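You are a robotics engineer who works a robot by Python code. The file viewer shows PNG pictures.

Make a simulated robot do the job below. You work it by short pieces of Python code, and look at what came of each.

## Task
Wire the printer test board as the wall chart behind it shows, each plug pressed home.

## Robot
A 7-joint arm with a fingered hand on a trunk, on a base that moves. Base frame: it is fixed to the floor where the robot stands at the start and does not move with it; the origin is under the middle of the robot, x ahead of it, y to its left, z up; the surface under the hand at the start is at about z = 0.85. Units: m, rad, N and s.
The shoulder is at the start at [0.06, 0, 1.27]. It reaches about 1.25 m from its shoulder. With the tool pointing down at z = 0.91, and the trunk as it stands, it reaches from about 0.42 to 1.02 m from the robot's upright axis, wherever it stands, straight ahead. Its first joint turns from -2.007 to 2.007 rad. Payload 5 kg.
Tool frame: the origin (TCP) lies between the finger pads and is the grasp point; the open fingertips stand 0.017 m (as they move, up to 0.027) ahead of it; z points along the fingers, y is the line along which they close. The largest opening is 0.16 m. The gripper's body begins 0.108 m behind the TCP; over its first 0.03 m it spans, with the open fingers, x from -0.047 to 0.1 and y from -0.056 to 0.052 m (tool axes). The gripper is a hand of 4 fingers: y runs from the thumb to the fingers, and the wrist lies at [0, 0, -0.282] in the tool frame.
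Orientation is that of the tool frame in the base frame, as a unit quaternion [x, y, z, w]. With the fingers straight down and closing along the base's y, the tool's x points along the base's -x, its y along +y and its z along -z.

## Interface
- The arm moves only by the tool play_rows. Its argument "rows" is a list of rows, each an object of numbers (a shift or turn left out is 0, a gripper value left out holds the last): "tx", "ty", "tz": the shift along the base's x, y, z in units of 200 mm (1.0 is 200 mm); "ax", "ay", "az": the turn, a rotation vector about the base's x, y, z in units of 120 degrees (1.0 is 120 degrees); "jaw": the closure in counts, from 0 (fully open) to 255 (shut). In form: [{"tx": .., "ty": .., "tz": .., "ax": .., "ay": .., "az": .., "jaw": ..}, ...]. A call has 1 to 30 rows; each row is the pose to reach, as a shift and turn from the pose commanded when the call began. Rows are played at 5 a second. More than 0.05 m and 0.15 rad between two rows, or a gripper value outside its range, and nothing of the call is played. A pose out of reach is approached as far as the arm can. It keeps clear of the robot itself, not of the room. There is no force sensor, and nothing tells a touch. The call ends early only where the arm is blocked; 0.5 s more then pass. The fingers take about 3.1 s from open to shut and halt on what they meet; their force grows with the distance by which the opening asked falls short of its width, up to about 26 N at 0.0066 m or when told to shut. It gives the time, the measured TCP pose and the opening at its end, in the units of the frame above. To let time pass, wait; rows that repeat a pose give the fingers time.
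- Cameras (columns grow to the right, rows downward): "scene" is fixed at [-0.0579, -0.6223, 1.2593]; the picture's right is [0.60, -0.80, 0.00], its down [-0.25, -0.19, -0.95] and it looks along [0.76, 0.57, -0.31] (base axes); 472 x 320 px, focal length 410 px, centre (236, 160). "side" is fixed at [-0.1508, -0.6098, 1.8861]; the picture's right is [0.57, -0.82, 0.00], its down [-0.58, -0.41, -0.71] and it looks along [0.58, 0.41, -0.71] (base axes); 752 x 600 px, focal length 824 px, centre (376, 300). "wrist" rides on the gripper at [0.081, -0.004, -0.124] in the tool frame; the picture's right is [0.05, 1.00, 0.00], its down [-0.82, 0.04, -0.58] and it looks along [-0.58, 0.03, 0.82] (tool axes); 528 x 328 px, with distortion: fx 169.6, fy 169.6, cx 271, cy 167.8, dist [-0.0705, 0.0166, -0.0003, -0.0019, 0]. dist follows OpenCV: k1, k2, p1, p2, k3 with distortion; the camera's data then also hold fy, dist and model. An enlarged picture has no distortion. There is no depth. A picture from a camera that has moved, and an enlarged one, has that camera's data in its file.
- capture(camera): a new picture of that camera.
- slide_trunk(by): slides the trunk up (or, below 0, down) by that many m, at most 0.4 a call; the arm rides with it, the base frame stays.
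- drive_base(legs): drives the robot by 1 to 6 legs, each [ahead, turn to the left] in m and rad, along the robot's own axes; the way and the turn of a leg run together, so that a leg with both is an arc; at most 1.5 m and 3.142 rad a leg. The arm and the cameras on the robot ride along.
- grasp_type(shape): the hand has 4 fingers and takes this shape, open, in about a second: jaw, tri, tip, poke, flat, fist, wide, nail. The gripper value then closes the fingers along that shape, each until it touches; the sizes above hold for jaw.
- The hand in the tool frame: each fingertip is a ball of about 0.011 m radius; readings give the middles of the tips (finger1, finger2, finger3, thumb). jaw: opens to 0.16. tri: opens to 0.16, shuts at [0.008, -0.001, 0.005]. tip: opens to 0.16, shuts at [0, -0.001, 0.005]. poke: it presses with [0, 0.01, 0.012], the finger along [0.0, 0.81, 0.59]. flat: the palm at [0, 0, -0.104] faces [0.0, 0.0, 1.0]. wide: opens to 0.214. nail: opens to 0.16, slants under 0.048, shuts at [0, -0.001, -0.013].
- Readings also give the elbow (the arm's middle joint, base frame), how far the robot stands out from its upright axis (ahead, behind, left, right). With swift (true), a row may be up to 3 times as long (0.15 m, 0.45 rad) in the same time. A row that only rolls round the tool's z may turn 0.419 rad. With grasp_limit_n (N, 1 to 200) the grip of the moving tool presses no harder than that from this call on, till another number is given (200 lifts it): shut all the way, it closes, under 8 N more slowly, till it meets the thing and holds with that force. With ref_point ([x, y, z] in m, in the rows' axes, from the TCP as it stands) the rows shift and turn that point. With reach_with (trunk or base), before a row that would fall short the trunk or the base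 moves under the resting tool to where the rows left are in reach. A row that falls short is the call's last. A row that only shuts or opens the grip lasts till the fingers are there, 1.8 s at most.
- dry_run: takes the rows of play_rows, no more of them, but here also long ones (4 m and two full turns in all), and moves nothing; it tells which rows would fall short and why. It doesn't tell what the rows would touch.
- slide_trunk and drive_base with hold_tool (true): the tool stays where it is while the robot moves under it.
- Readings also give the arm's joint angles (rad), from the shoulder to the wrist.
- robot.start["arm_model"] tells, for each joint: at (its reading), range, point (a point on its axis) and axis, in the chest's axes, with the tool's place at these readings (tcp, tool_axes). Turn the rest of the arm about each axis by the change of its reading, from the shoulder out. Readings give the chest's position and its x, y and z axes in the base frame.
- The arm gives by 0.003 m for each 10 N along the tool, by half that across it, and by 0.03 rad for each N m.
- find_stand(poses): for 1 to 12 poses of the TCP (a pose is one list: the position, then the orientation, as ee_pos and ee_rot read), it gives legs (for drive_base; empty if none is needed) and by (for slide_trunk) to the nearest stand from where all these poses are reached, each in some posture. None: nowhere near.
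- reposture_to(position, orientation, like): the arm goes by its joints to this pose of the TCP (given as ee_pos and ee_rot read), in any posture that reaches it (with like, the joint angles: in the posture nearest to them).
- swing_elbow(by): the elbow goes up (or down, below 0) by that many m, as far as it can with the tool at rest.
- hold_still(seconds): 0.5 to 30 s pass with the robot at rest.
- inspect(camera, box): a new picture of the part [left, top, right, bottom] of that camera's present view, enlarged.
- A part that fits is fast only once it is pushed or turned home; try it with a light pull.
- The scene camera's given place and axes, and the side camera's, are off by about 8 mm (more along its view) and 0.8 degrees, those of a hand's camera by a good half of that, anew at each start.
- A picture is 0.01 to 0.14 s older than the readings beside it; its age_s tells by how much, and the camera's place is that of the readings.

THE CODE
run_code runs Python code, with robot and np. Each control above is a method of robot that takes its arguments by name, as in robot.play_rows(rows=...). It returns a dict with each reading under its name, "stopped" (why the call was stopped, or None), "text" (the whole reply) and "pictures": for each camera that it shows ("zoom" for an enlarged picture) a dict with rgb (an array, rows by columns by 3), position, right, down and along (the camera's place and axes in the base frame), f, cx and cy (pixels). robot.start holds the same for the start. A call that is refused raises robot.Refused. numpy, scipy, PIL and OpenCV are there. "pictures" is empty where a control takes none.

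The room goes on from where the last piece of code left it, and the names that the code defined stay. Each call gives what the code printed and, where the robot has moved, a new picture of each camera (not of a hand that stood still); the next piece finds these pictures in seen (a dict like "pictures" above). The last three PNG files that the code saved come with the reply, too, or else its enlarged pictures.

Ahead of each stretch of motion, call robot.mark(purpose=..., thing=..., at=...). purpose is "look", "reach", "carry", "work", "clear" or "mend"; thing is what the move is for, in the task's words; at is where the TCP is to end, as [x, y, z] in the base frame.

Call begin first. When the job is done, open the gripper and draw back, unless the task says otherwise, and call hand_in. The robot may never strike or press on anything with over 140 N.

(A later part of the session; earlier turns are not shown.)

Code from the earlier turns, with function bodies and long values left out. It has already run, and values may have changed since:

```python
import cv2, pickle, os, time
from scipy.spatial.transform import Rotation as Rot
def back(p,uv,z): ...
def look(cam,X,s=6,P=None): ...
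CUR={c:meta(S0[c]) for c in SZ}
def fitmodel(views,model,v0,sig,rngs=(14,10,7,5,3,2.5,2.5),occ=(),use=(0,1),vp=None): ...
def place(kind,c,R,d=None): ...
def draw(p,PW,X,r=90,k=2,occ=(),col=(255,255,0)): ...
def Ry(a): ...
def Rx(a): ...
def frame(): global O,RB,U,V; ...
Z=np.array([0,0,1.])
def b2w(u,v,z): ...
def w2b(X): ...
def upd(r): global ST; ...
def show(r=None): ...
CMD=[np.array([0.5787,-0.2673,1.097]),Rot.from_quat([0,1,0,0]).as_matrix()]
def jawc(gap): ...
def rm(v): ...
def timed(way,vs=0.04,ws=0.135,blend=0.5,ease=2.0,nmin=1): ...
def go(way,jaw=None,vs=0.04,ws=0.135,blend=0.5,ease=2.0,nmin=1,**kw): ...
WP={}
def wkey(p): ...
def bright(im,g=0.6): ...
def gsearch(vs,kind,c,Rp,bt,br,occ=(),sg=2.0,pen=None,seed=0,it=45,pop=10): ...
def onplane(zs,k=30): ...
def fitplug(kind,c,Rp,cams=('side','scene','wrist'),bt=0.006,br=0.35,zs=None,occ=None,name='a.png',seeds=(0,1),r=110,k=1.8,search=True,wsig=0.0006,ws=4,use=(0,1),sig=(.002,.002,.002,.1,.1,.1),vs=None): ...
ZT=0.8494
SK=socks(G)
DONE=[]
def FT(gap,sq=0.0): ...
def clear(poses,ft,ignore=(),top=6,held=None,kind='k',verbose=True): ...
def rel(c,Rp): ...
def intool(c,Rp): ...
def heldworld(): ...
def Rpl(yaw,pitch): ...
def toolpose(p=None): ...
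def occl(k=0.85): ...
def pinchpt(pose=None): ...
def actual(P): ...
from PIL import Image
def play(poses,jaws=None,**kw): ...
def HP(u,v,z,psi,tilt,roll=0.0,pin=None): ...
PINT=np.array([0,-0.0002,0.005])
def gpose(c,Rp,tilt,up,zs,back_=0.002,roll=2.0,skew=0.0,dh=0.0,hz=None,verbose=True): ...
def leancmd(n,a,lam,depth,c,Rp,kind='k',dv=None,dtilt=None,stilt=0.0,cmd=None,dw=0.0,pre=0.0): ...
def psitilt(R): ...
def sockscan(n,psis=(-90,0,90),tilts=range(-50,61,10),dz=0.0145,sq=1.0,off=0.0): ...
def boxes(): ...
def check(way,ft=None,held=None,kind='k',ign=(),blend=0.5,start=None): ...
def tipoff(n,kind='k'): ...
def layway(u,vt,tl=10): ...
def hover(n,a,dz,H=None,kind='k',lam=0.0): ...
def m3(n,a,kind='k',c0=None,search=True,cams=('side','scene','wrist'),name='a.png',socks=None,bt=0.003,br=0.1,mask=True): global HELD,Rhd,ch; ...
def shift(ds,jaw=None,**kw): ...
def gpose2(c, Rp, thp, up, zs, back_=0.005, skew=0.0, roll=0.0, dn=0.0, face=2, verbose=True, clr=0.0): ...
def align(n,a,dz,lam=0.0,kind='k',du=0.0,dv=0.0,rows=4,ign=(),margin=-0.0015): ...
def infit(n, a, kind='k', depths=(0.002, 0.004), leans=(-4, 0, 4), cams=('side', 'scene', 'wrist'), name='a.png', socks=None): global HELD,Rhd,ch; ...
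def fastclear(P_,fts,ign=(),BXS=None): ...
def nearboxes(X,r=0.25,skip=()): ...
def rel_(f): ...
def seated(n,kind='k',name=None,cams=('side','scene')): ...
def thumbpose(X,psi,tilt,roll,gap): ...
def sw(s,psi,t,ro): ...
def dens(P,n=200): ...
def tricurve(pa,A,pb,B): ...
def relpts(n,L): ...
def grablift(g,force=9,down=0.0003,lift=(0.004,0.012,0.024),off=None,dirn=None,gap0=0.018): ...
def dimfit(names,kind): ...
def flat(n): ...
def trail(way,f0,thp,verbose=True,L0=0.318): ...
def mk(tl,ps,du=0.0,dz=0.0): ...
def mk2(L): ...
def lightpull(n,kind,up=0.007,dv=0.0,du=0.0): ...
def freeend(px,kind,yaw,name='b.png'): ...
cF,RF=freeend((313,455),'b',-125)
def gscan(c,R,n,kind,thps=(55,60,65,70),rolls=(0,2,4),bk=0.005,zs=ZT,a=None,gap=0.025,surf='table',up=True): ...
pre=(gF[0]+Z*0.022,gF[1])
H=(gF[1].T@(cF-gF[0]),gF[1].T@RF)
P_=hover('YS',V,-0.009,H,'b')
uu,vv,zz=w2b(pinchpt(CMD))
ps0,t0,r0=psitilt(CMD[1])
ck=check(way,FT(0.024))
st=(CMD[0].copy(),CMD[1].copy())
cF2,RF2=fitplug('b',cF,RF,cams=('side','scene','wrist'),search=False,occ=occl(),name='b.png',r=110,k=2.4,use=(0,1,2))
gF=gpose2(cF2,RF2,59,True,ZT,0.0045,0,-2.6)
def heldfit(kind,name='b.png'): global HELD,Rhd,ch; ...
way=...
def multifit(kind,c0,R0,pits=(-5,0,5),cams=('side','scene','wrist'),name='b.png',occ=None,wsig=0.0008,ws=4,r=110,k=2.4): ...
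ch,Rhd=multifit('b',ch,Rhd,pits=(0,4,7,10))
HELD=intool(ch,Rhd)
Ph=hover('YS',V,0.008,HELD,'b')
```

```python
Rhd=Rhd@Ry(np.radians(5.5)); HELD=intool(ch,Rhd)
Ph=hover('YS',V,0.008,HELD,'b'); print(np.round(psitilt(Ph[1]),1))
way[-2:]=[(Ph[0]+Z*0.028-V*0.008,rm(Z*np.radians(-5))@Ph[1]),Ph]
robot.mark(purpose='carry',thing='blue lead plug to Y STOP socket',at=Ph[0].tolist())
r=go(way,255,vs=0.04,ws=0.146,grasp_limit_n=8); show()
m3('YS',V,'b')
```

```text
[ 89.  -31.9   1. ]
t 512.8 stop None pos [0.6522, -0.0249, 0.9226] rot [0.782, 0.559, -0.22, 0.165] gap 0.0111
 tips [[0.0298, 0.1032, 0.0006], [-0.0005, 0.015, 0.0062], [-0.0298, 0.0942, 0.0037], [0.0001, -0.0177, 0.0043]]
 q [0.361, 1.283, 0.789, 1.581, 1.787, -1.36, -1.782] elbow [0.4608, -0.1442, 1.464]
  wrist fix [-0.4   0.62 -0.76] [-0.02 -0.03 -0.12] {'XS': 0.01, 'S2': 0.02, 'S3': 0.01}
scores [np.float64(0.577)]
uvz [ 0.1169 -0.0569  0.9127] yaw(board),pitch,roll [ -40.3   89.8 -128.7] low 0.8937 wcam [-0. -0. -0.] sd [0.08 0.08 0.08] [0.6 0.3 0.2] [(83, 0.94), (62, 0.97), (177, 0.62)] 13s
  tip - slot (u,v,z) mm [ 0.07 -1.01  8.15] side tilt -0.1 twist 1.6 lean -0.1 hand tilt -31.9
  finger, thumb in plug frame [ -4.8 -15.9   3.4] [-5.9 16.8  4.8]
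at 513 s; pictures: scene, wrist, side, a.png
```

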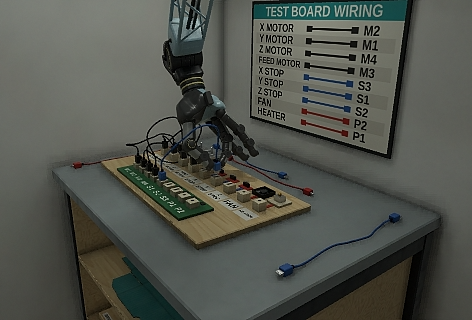

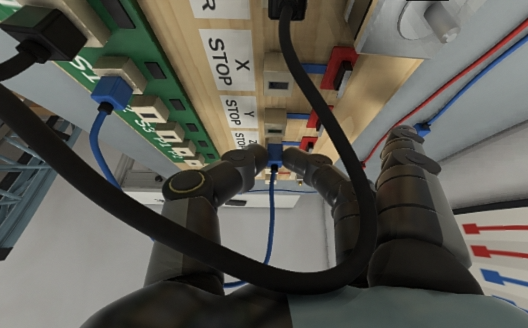

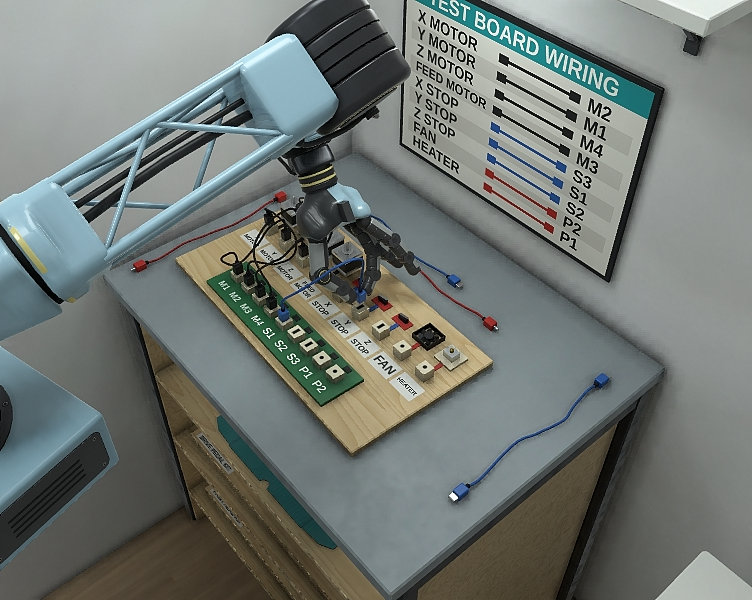

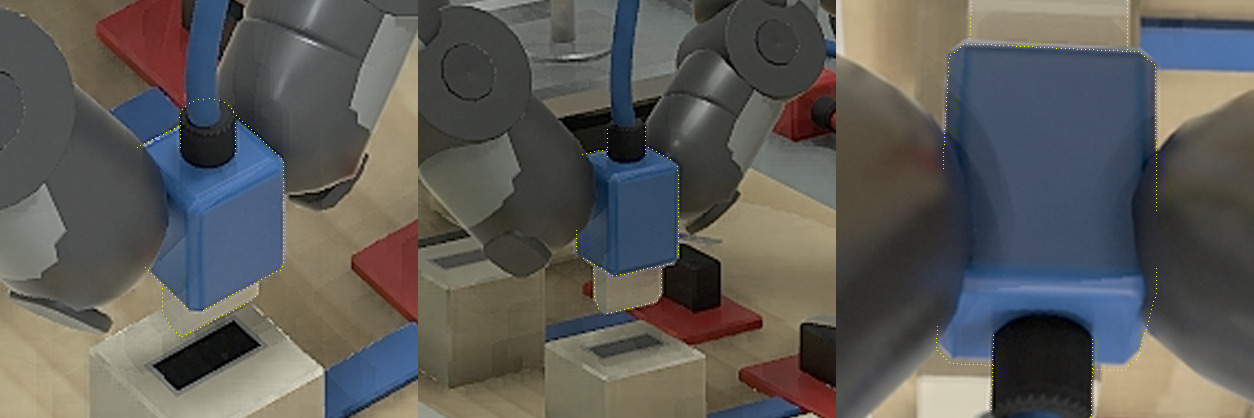

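```python
def enter(n,a,kind,depth=0.0042,lam=0.0,dv=0.0):
    global ch
    robot.mark(purpose='carry',thing='plug into socket '+n,at=(CMD[0]-Z*0.012).tolist())
    P_=leancmd(n,a,lam,-0.002,ch,Rhd,kind,dv=0.0); T=0.002+depth
    ps=timed([tuple(CMD),P_],0.004,0.03,ease=1.5,nmin=3)+[(P_[0]-Z*T*f+V*dv*max(0,f-0.4)/0.6,P_[1]) for f in (0.25,0.55,0.83,1)]
    assert clear([actual(p) for p in ps],np.array(ST['fingertips']),top=3)>0
    play(ps); show(); infit(n,a,kind,depths=(0.001,0.003),leans=(-3,0,3))
enter('YS',V,'b')
```

```text
clearance mm: fingernail/sockYS 6.5@7, thumb/sockYS 9.2@7, finger/sockYS 9.9@7 of 8
t 514.6 stop None pos [0.6524, -0.0234, 0.9127] rot [0.775, 0.571, -0.215, 0.166] gap 0.011
 tips [[0.0298, 0.1032, 0.0006], [-0.0005, 0.015, 0.0062], [-0.0298, 0.0942, 0.0037], [0.0001, -0.0177, 0.0043]]
 q [0.356, 1.295, 0.78, 1.581, 1.766, -1.346, -1.796] elbow [0.4604, -0.1429, 1.4551]
  wrist fix [-0.36 -0.32 -0.11] [ 0.02 -0.02 -0.01] {'XS': 0.0}
  tip - slot (u,v,z) mm [ 0.6  -0.06 -1.44] side tilt 0.3 twist -0.7 lean -0.5 hand tilt -31.8
   [(65, 0.91), (46, 0.96), (135, 0.66)] [192, 192, 191, 191, 191, 191]
  finger, thumb in plug frame [ -4.9 -16.    3.9] [-5.7 16.7  5.6]
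at 515 s; pictures: scene, wrist, side, a.png
```

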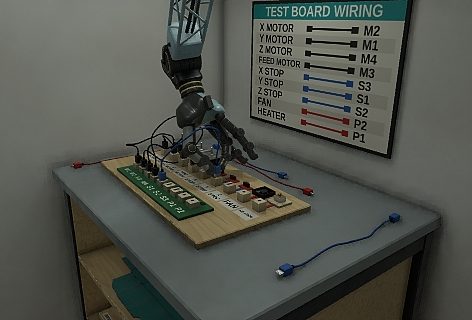

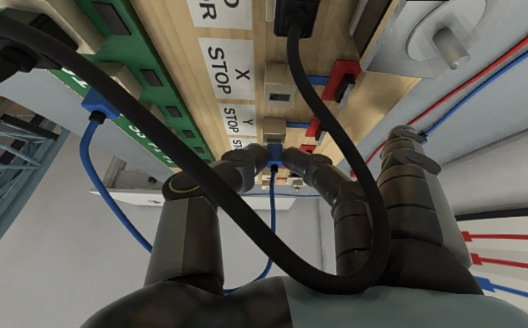

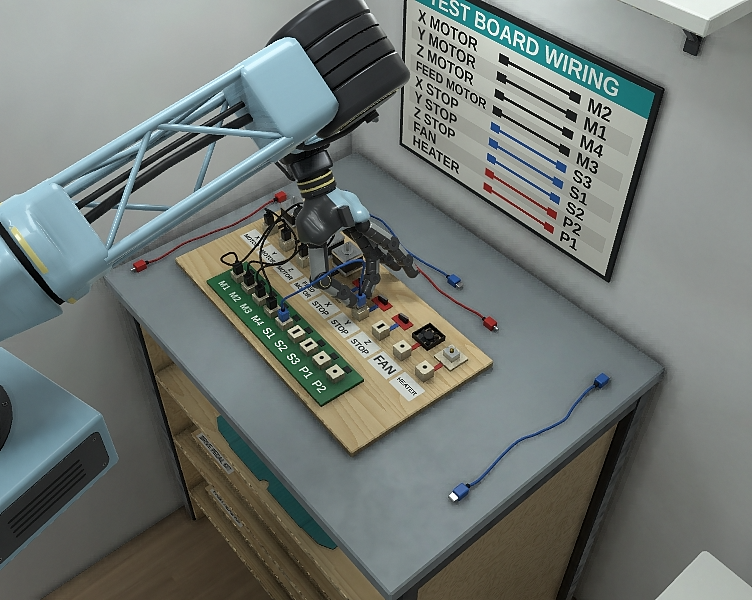

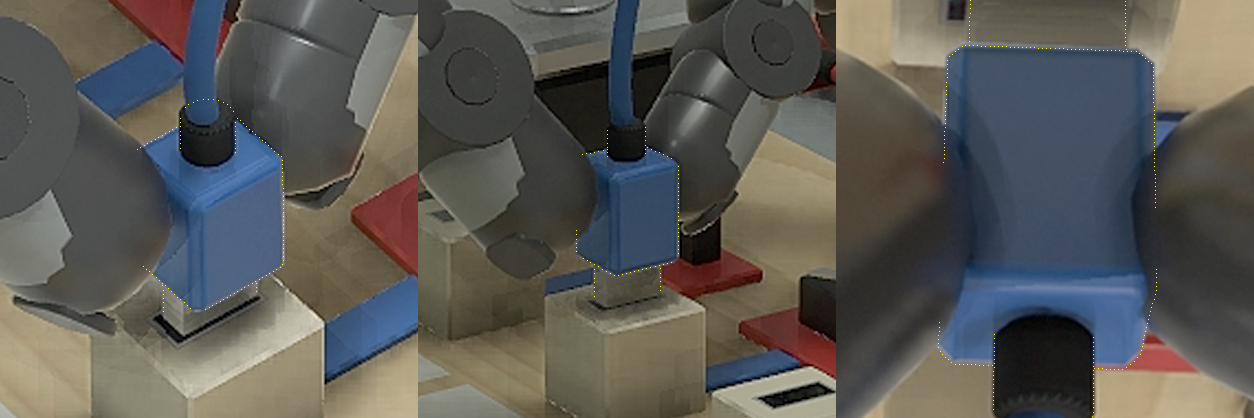

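```python
robot.mark(purpose='work',thing='press blue plug into Y STOP socket',at=(CMD[0]-Z*0.011).tolist())
r=shift([(-0.4,-0.2,-0.7),(-0.6,-0.5,-2.2),(-0.6,-0.8,-4),(-0.6,-1.1,-5.8),(-0.6,-1.3,-7.2)],255,grasp_limit_n=16); show()
infit('YS',V,'b',depths=(0.004,0.006),leans=(-3,0,3))
```

```text
t 515.8 stop None pos [0.653, -0.025, 0.9079] rot [0.774, 0.571, -0.215, 0.167] gap 0.012
 tips [[0.0301, 0.1076, -0.0009], [-0.0005, 0.015, 0.0062], [-0.0298, 0.0942, 0.0037], [0.0003, -0.0163, 0.0033]]
 q [0.354, 1.3, 0.777, 1.576, 1.763, -1.342, -1.794] elbow [0.4642, -0.1431, 1.4551]
  wrist fix [-0.82 -0.18 -0.03] [ 0.01 -0.05 -0.02] {'XS': 0.0}
  tip - slot (u,v,z) mm [ 0.24 -0.01 -4.83] side tilt 2.5 twist 0.1 lean -2.6 hand tilt -31.8
   [(63, 0.97), (44, 0.77), (129, 0.7)] [185, 184, 175, 172, 146, 116]
  finger, thumb in plug frame [ -4.5 -15.7   2.8] [-4.9 15.7  4.8]
at 516 s; pictures: scene, wrist, side, a.png
```

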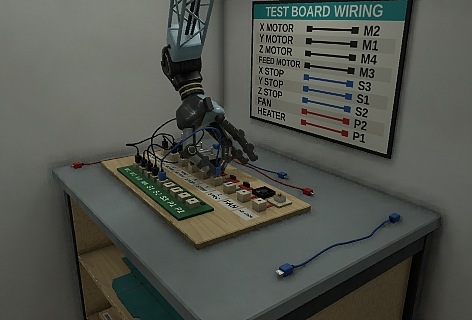

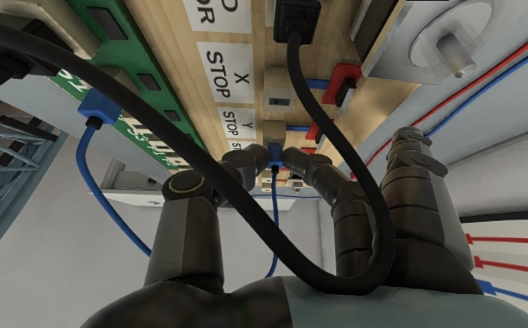

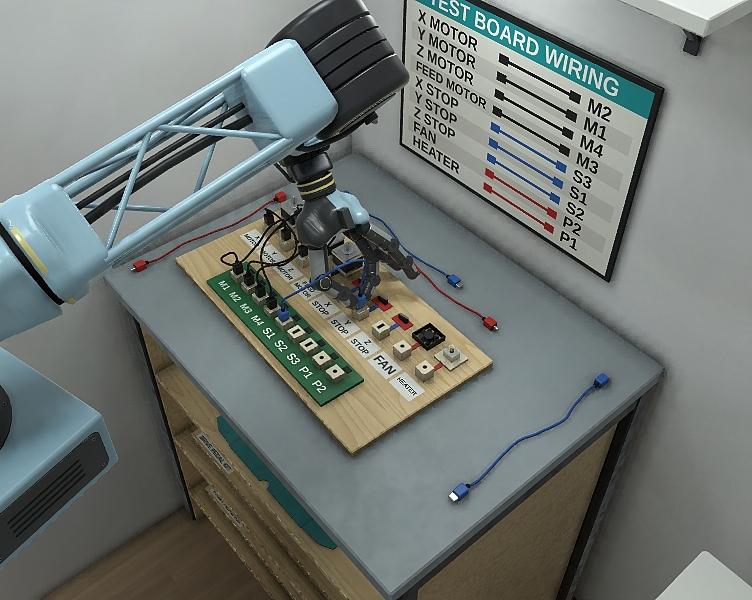

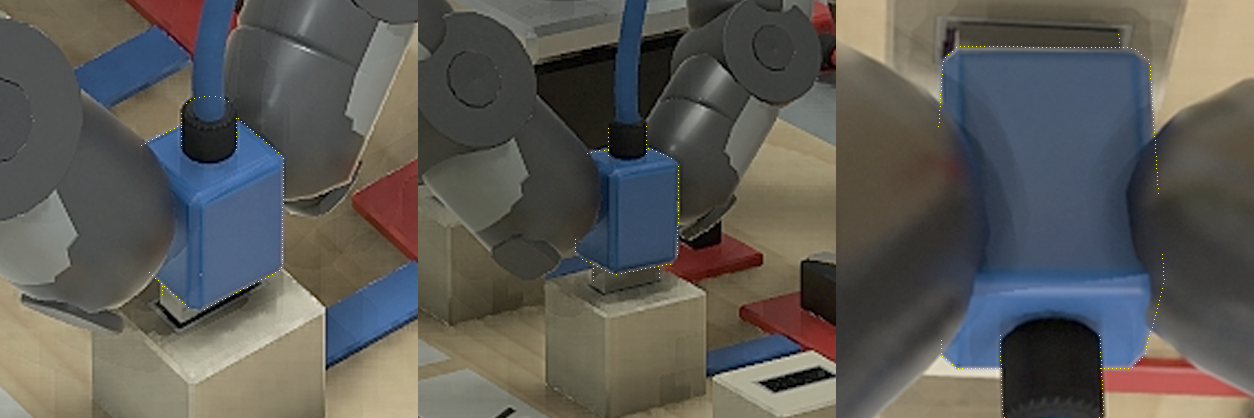

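```python
r=shift([(-0.9,-0.6,-0.5),(-1.6,-1.1,-2),(-1.9,-1.3,-4),(-2,-1.4,-6),(-2,-1.4,-7.3),(-2,-1.4,-7.8)],255,grasp_limit_n=19); show()
infit('YS',V,'b',depths=(0.008,0.009),leans=(-2,0,2))
clear([toolpose()],np.array(ST['fingertips']),top=5); h,im=seated('YS','b')
```

```text
t 517.2 stop None pos [0.6512, -0.0248, 0.9045] rot [0.775, 0.571, -0.214, 0.168] gap 0.012
 tips [[0.0301, 0.1076, -0.0009], [-0.0002, 0.0146, 0.0047], [-0.0298, 0.0942, 0.0037], [0.0003, -0.0163, 0.0033]]
 q [0.353, 1.306, 0.771, 1.58, 1.756, -1.335, -1.785] elbow [0.4637, -0.142, 1.4508]
  wrist fix [-1.33 -0.13 -0.41] [ 0.01 -0.01 -0.08] {'XS': 0.01, 'S2': 0.02, 'S3': 0.03}
  tip - slot (u,v,z) mm [-0.18 -0.19 -9.23] side tilt 0.2 twist 0.5 lean -0.6 hand tilt -31.8
   [(61, 0.92), (42, 0.93), (121, 0.72)] [182, 182, 182, 182, 181, 181]
  finger, thumb in plug frame [ -4.3 -15.1   4.2] [-4.6 15.8  4.9]
  clearance mm: fingernail/sockYS 2.7@0, thumb/sockYS 3.0@0, finger/sockYS 4.3@0, thumbnail/sockYS 8.5@0, idle/board 14.3@0 of 1
  YS   proud -0.2 mm, foot off [-0. -0.], top leans u -0.8 v -0.4 deg [(55, 0.96), (42, 0.95)]
at 517 s; pictures: scene, wrist, side, a.png
```

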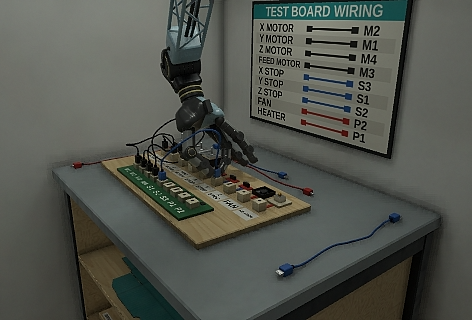

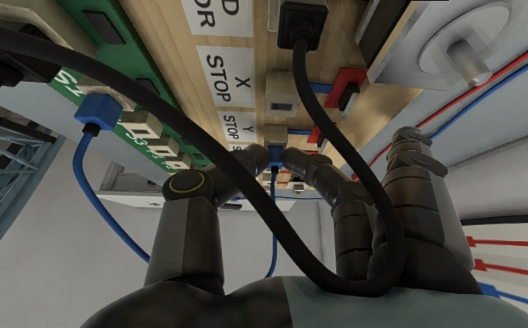

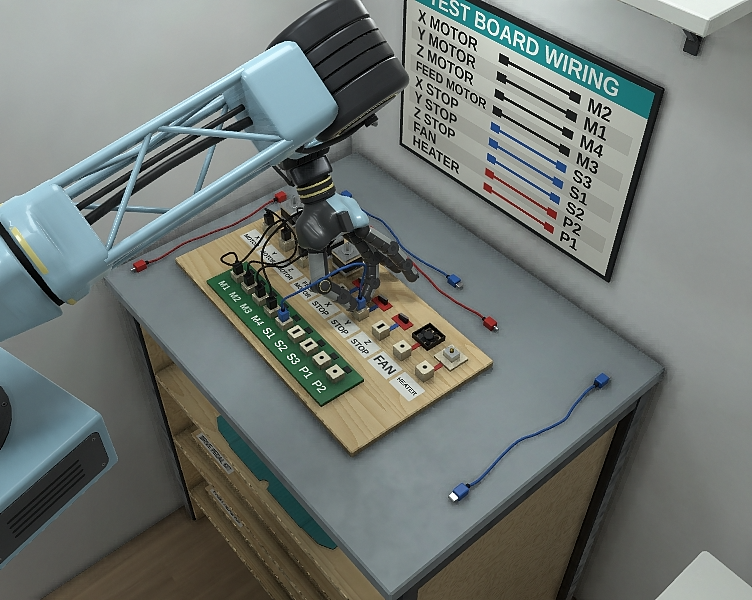

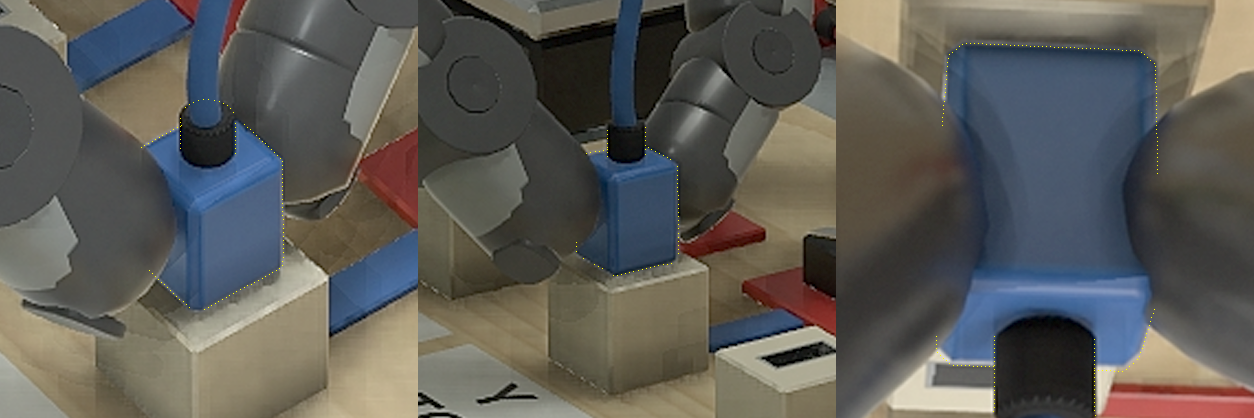

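```python
lightpull('YS','b',0.008,0.0015,0.001)
cB,RB1=flat('B2a')
for t,ro in ((53,0),(55,0),(56,0)):
    g=gpose(cB,RB1,t,False,ZT,0.0055,ro); clear([g],FT(0.026),top=4,ignore=[('finger','table'),('thumb','table'),('','lyingB2a')]); clear([g],FT(0.0095,0.65),top=2,ignore=[('finger','table'),('thumb','table'),('','lyingB2a')])
gB=gpose(cB,RB1,55,False,ZT,0.0055,0); pre=(gB[0]+Z*0.022,gB[1])
uu,vv,zz=w2b(pinchpt(CMD)); ps0,t0,r0=psitilt(CMD[1])
way=[HP(uu,vv+0.012,0.96,ps0,t0+2,r0,PINT),HP(uu+0.005,vv+0.012,1.045,ps0-4,-24,1,PINT),HP(0.11,-0.16,1.06,62,-25,1,PINT),HP(0.06,-0.35,0.99,18,-45,1,PINT),HP(0.026,-0.408,0.925,4,-54,0,PINT),pre]
print(check(way,FT(0.024)))
```

```text
t 518.5 stop None pos [0.6521, -0.0254, 0.9052] rot [0.774, 0.571, -0.214, 0.168] gap 0.0122
 tips [[0.0301, 0.1114, -0.0036], [0.0001, 0.0159, 0.0057], [-0.0296, 0.1068, -0.0025], [-0.0002, -0.0194, 0.0037]]
 q [0.354, 1.302, 0.775, 1.581, 1.759, -1.337, -1.791] elbow [0.4623, -0.1392, 1.4507]
  YS   proud -0.3 mm, foot off [-0.2 -0.1], top leans u 0.1 v -0.8 deg [(62, 0.98), (43, 1.0)]
uvz [ 0.023  -0.4136  0.8562] yaw(board),pitch,roll [-177.2   -0.2    0.1] low 0.8493 wcam [0. 0. 0.] sd [0.12 0.07 0.13] [0.5 0.4 0.4] [(118, 0.97), (97, 0.96)] 1s
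  pinch 13.9 mm over surface, 7.0 over plug axis; lowest {'finger': np.float64(0.3), 'thumb': np.float64(-0.0), 'idle': np.float64(-9.7)} thetap 53
  clearance mm: camera/table 9.7@0, idlePIP/table 26.3@0, idle/table 29.3@0 of 1
  clearance mm: camera/table 9.7@0, idlePIP/table 18.5@0 of 1
  pinch 13.7 mm over surface, 6.8 over plug axis; lowest {'finger': np.float64(0.4), 'thumb': np.float64(-0.0), 'idle': np.float64(-11.1)} thetap 55
  clearance mm: camera/table 3.6@0, idlePIP/table 24.3@0, idle/table 26.8@0 of 1
  clearance mm: camera/table 3.6@0, idlePIP/table 16.3@0 of 1
  pinch 13.6 mm over surface, 6.7 over plug axis; lowest {'finger': np.float64(0.4), 'thumb': np.float64(0.0), 'idle': np.float64(-11.7)} thetap 56
  clearance mm: camera/table 0.6@0, idlePIP/table 23.3@0, idle/table 25.5@0 of 1
  clearance mm: camera/table 0.6@0, idlePIP/table 15.3@0 of 1
  pinch 13.7 mm over surface, 6.8 over plug axis; lowest {'finger': np.float64(0.4), 'thumb': np.float64(-0.0), 'idle': np.float64(-11.1)} thetap 55
  clearance mm: finger/plugYS 3.9@0, thumb/plugYS 5.5@0, finger/stubYS 8.3@0, thumb/stubYS 10.0@0, finger/sockYS 10.8@0, fingernail/sockYS 11.1@0 of 100
  cables: ['K3 camera -13@0', 'K4 palm -21@0']
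  sim end [ 0.84  1.48  0.59  1.13  2.41 -1.72 -1.42] err 0.0000 margin j6 0.28 maxstep 0.05 elbow Vt -0.26..-0.02
  arm clearance mm: fore/shelf 67@13, fore/bracketR 112@23, wristj/chart 127@26 of 32
  dry 17 rows: every row is in reach
(0.0039, 0.067, True)
at 518 s; pictures: scene, wrist, side, a.png
```

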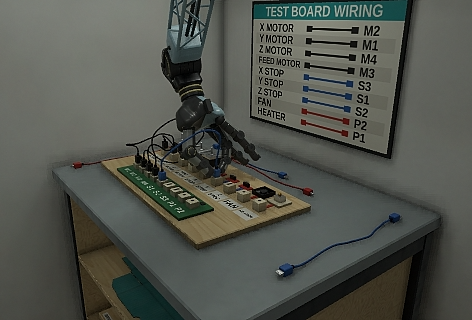

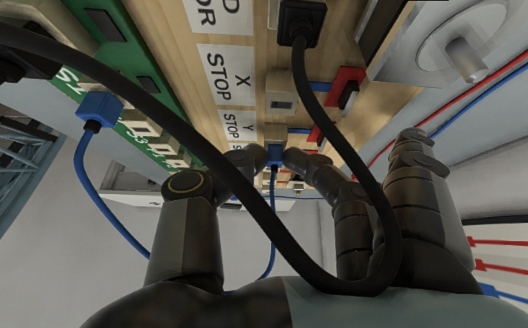

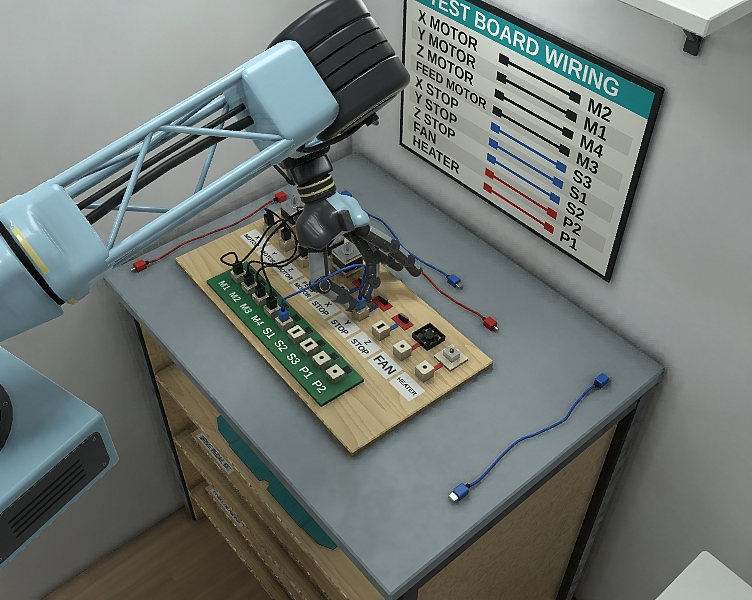

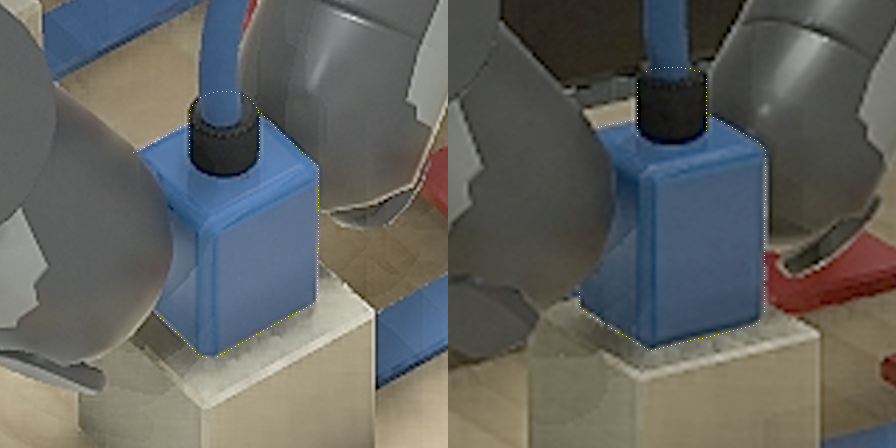

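```python
gB=gpose(cB,RB1,54,False,ZT,0.0055,0); pre=(gB[0]+Z*0.022,gB[1]); way[-1]=pre
robot.mark(purpose='clear',thing='Y STOP plug',at=way[1][0].tolist())
st=(CMD[0].copy(),CMD[1].copy())
play([st,(st[0]+Z*0.0015,st[1])],jawc(0.024),grasp_limit_n=20)
robot.mark(purpose='reach',thing='near plug of the second blue lead',at=gB[0].tolist())
r=go(way,jawc(0.026),vs=0.035,ws=0.12); show()
for n,k in (('M3','k'),('M4','k'),('FM','k'),('S1','b'),('YS','b')): seated(n,k)
cB2,RB2=multifit('b',cB,RB1,pits=(0,))
```

```text
pinch 13.8 mm over surface, 6.9 over plug axis; lowest {'finger': np.float64(0.3), 'thumb': np.float64(-0.0), 'idle': np.float64(-10.4)} thetap 54
t 524.9 stop None pos [0.4634, -0.3476, 0.8901] rot [0.883, -0.116, -0.45, -0.059] gap 0.0247
 tips [[0.0299, 0.1243, -0.0143], [0.0008, 0.0228, 0.0063], [-0.0305, 0.1251, -0.0158], [0.0003, -0.0252, 0.0039]]
 q [0.85, 1.473, 0.6, 1.148, 2.405, -1.709, -1.408] elbow [0.3408, -0.3595, 1.3644]
  M3   proud -0.5 mm, foot off [0.2 0.1], top leans u 1.2 v 3.4 deg [(76, 0.37), (42, 0.86)]
  M4   proud 0.8 mm, foot off [-0.4 -0.1], top leans u 5.4 v 0.6 deg [(80, 0.33), (42, 0.88)]
  FM   proud -0.2 mm, foot off [-0.1 -0.1], top leans u 0.8 v 0.2 deg [(77, 0.3), (51, 0.82)]
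  S1   proud -0.4 mm, foot off [-0.1  0.1], top leans u 0.9 v 0.6 deg [(83, 0.59), (59, 1.0)]
  YS   proud -0.1 mm, foot off [-0.2  0.1], top leans u -1.2 v -2.9 deg [(79, 0.0), (58, 1.0)]
  uvz [ 0.023  -0.4136  0.8563] ypr [-177.4    0.3    0.8] [(126, 0.87), (98, 0.92), (106, 0.75)] [279] wcam [-1.1 -1.  -0.6]
at 525 s; pictures: scene, wrist, side, b.png
```

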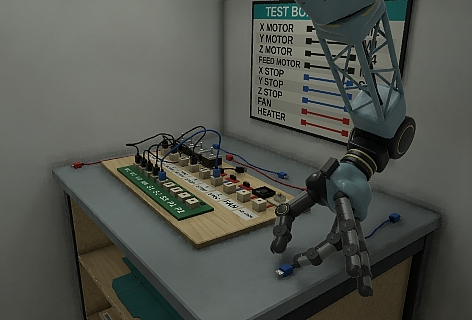

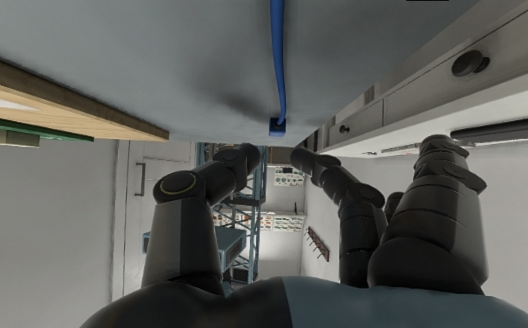

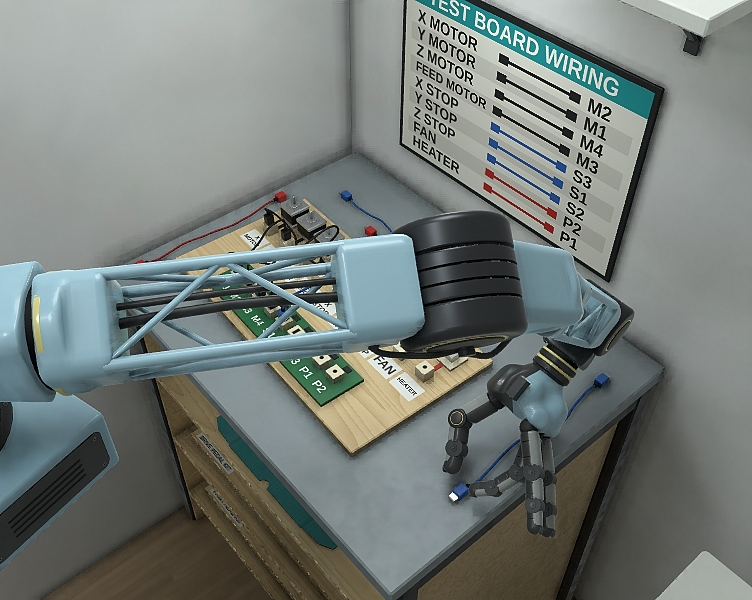

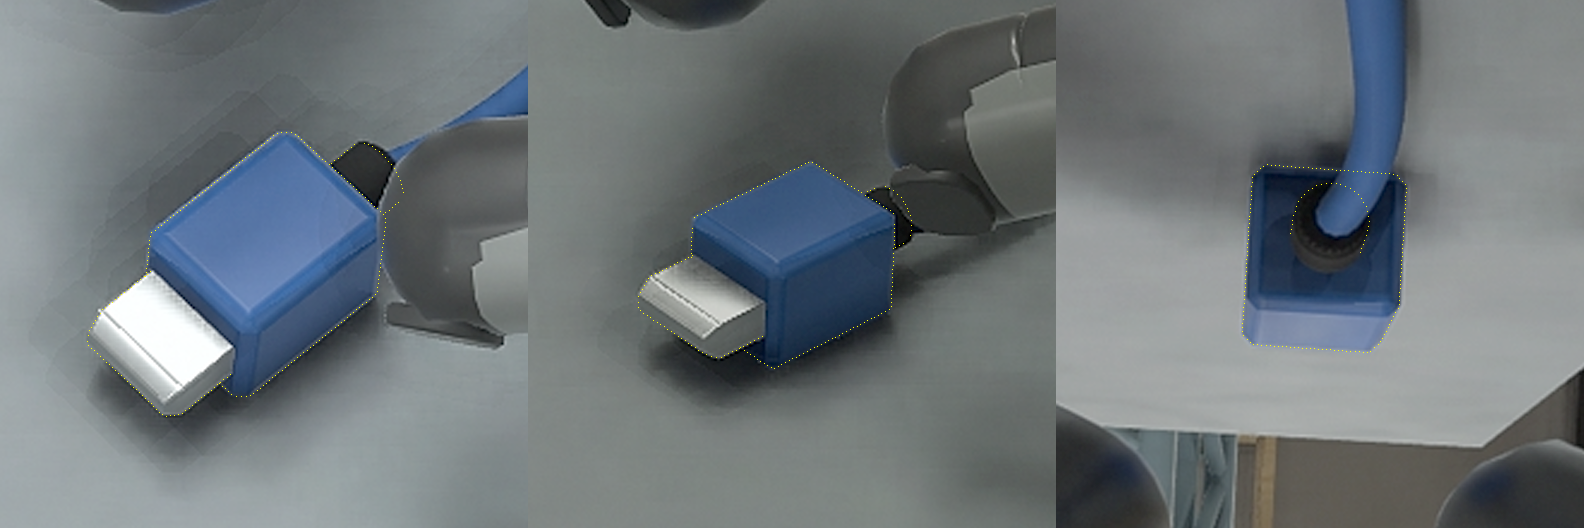

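```python
a=look('scene',SK['M3']+Z*0.015,6); b=look('scene',SK['ZM']+Z*0.015,6)
Image.fromarray(np.vstack([cv2.resize(bright(x['rgb'],0.6),None,fx=2.2,fy=2.2,interpolation=cv2.INTER_CUBIC) for x in (a,b)])).save('a.png')
for n in ('M1','M2','M3','M4','XM','YM','ZM','FM'): seated(n,cams=('scene',))
```

```text
M1   proud -0.5 mm, foot off [-0.1 -0. ], top leans u 0.9 v 3.3 deg [(37, 1.0)]
  M2   proud 0.1 mm, foot off [ 0. -0.], top leans u -0.8 v -3.4 deg [(39, 0.95)]
  M3   proud -0.0 mm, foot off [ 0.  -0.1], top leans u -1.0 v -1.5 deg [(42, 0.93)]
  M4   proud 1.2 mm, foot off [ 0.1 -0. ], top leans u 2.1 v -3.8 deg [(44, 0.93)]
  XM   proud 0.9 mm, foot off [-0.2  0.1], top leans u -2.9 v -3.2 deg [(46, 0.74)]
  YM   proud 0.3 mm, foot off [ 0.2 -0.1], top leans u -1.1 v -1.5 deg [(49, 0.76)]
  ZM   proud 0.0 mm, foot off [-0.3  0.1], top leans u -0.9 v 1.6 deg [(51, 0.43)]
  FM   proud 0.1 mm, foot off [-0.1 -0. ], top leans u -0.9 v -3.4 deg [(53, 0.83)]
at 525 s; pictures: a.png
```

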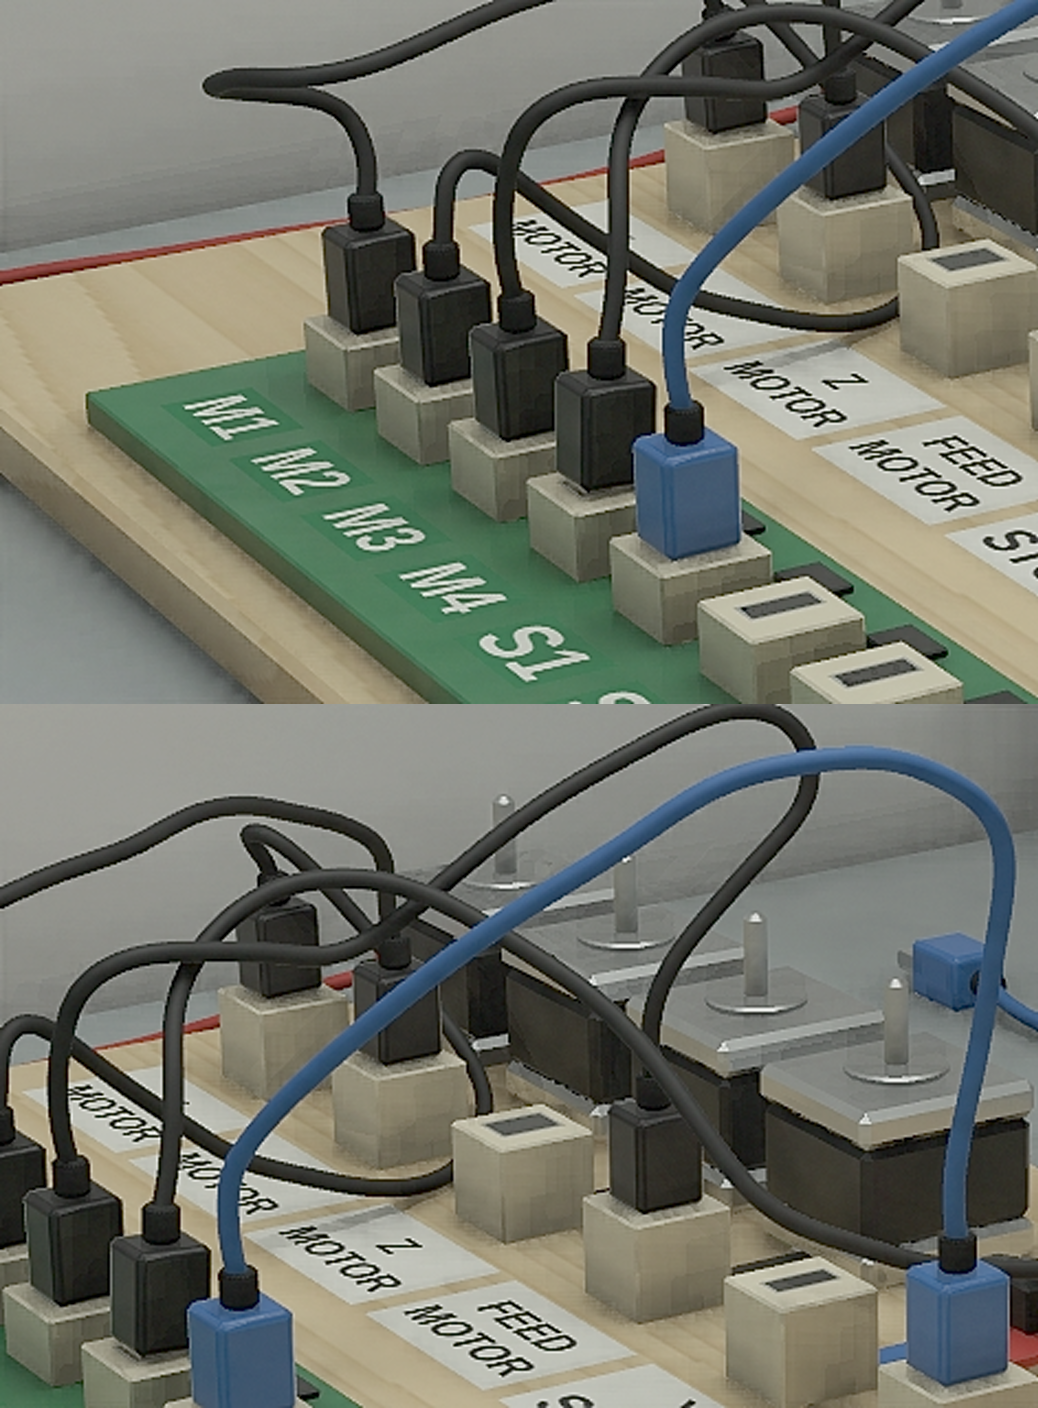

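```python
DONE.remove('ZM')
X=b2w(0.16,-0.02,0.88)
a=look('scene',X,6); b=look('side',X,4); c=look('scene',b2w(0.08,0.02,0.93),3)
Image.fromarray(cv2.resize(bright(a['rgb'],0.6),None,fx=2.5,fy=2.5,interpolation=cv2.INTER_CUBIC)).save('a.png'); Image.fromarray(bright(b['rgb'],0.6)).save('b.png'); Image.fromarray(cv2.resize(bright(c['rgb'],0.6),None,fx=2.5,fy=2.5,interpolation=cv2.INTER_CUBIC)).save('c.png')
for b_ in boxes():
    if b_[0].startswith(('switch','motor','shaft','fan','heater','lever')): print(b_[0],w2b(b_[1]).round(4),b_[3].round(4))
```

```text
motorXM [0.1745 0.2236 0.851 ] [0.0215 0.021  0.051 ]
shaftXM [0.1745 0.2236 0.8615] [0.0035 0.003  0.0615]
motorYM [0.1745 0.1677 0.851 ] [0.0215 0.021  0.051 ]
shaftYM [0.1745 0.1677 0.8615] [0.0035 0.003  0.0615]
motorZM [0.1745 0.1118 0.851 ] [0.0215 0.021  0.051 ]
shaftZM [0.1745 0.1118 0.8615] [0.0035 0.003  0.0615]
motorFM [0.1745 0.0559 0.851 ] [0.0215 0.021  0.051 ]
shaftFM [0.1745 0.0559 0.8615] [0.0035 0.003  0.0615]
switchXS [ 0.164 -0.     0.843] [0.008 0.012 0.04 ]
switchYS [ 0.164  -0.0559  0.843 ] [0.008 0.012 0.04 ]
switchZS [ 0.164  -0.1118  0.843 ] [0.008 0.012 0.04 ]
fan [ 0.1735 -0.1677  0.84  ] [0.0215 0.021  0.037 ]
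heater [ 0.173  -0.2236  0.846 ] [0.013 0.012 0.043]
at 525 s; pictures: a.png, b.png, c.png
```

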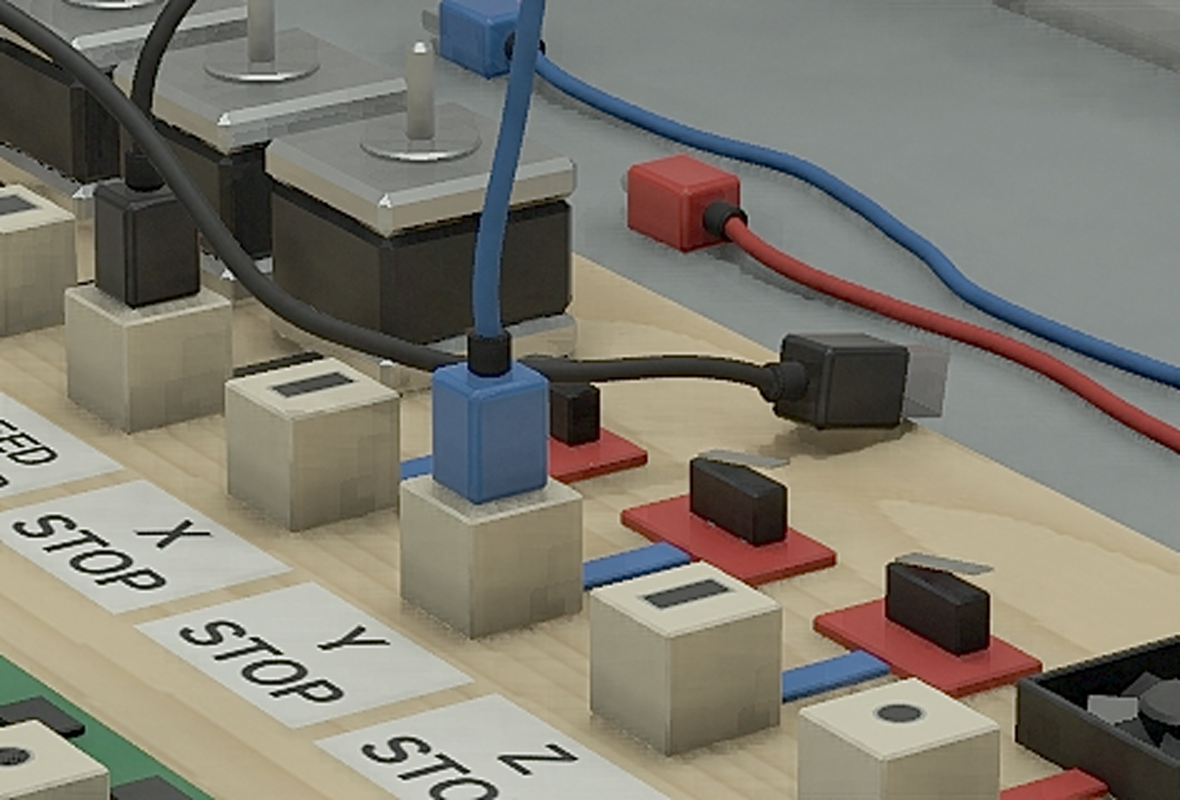

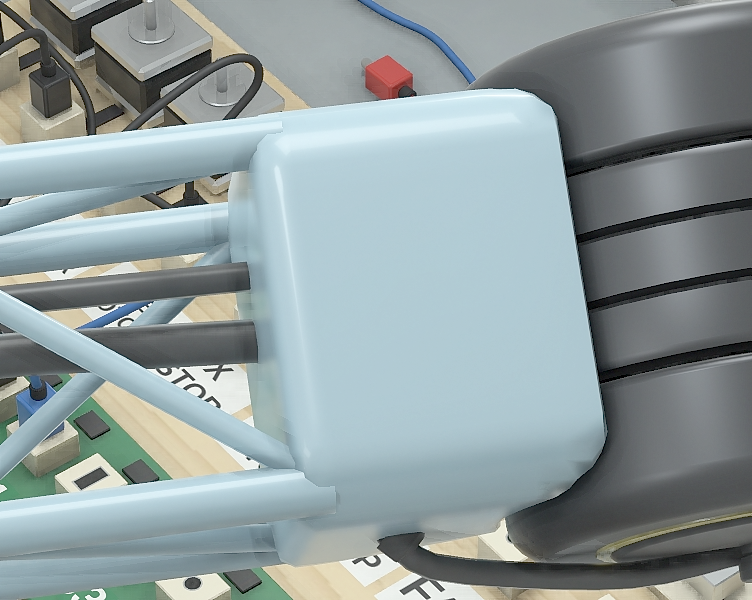

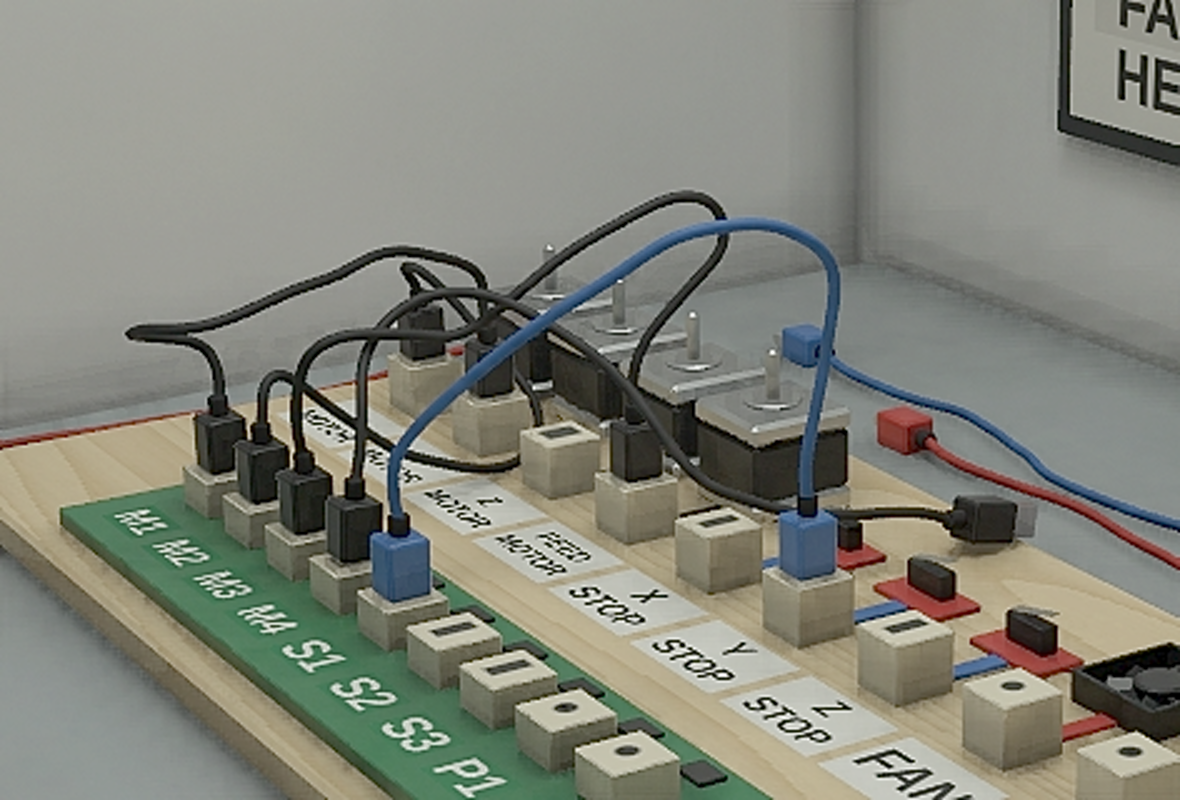

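```python
ZW=0.8647
X=back(a,(850/2.5,382/2.5),ZW+0.009); print(w2b(X))
vs=[look('scene',X,6)]; res=[]
for yaw in (-20,-40,-60):
  for ro in (90,70,110):
    c,R,s=gsearch(vs,'k',X,Rpl(yaw,5)@Rx(np.radians(ro)),(0.01,0.01,0.004),(0.4,0.4,0.3),[],pen=onplane(ZW),it=30); res.append((s,c,R))
res.sort(key=lambda x:-x[0])
for s,c,R in res[:5]: print(round(s,3),w2b(c),Rot.from_matrix(RB.T@R).as_euler('ZYX',degrees=True).round(1))
s,cK,RK=res[0]
Image.fromarray(bright(draw(vs[0],place('k',cK,RK),cK,80,5,[]),0.6)).save('a.png')
sockscan('ZM',(-90,0,90,180),range(-60,61,10),dz=0.017)
```

```text
[ 0.2121 -0.024   0.8737]
0.688 [ 0.2101 -0.0243  0.8743] [ 3.2 10.4 90.2]
0.557 [ 0.2112 -0.0232  0.8736] [-16.8   5.9  81.2]
0.556 [ 0.2113 -0.0231  0.8735] [-16.6   5.5  81.8]
0.556 [ 0.2113 -0.023   0.8735] [-16.7   5.4  82. ]
0.543 [ 0.2109 -0.023   0.8735] [-18.8   4.6  81. ]
ZM -90  -60:-23(camera/plugYS) -50:-18(camera/stubYS) -40:0(idle/sockM3) -30:-0(idle/sockM3) -20:2 -10:3 0:3 10:3 20:2 30:-1(idle/sockM1) 40:-10(wrist/leftwal) 50:-45(wrist/leftwal) 60:-74(wrist/leftwal)
ZM 0  -60:-12(idle/motorFM) -50:-8(idle/motorFM) -40:-7(idleDIP/motorFM) -30:-4(idleDIP/motorFM) -20:2 -10:1 0:1 10:1 20:2 30:4 40:3 50:-1(idle/sockXS) 60:-4(idle/sockXS)
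ZM 90  -60:-74(wrist/leftwal) -50:-45(wrist/leftwal) -40:-10(wrist/leftwal) -30:-5(idleDIP/motorYM) -20:-1(fingerD/motorZM) -10:1(fingerD/motorZM) 0:2 10:1(fingerD/motorZM) 20:-1(fingerD/motorZM) 30:-5(idleDIP/motorFM) 40:-9(idleDIP/motorFM) 50:-9(idleDIP/motorFM) 60:-14(idle/motorFM)
ZM 180  -60:-4(idle/sockXM) -50:-1(idle/sockXM) -40:3 -30:4 -20:2 -10:-1(idle/motorXM) 0:-4(idle/motorXM) 10:-4(idle/motorXM) 20:-6(idle/motorXM) 30:-6(idle/motorXM) 40:-7(idleDIP/motorYM) 50:-8(idle/motorYM) 60:-12(idle/motorYM)
at 525 s; pictures: a.png
```

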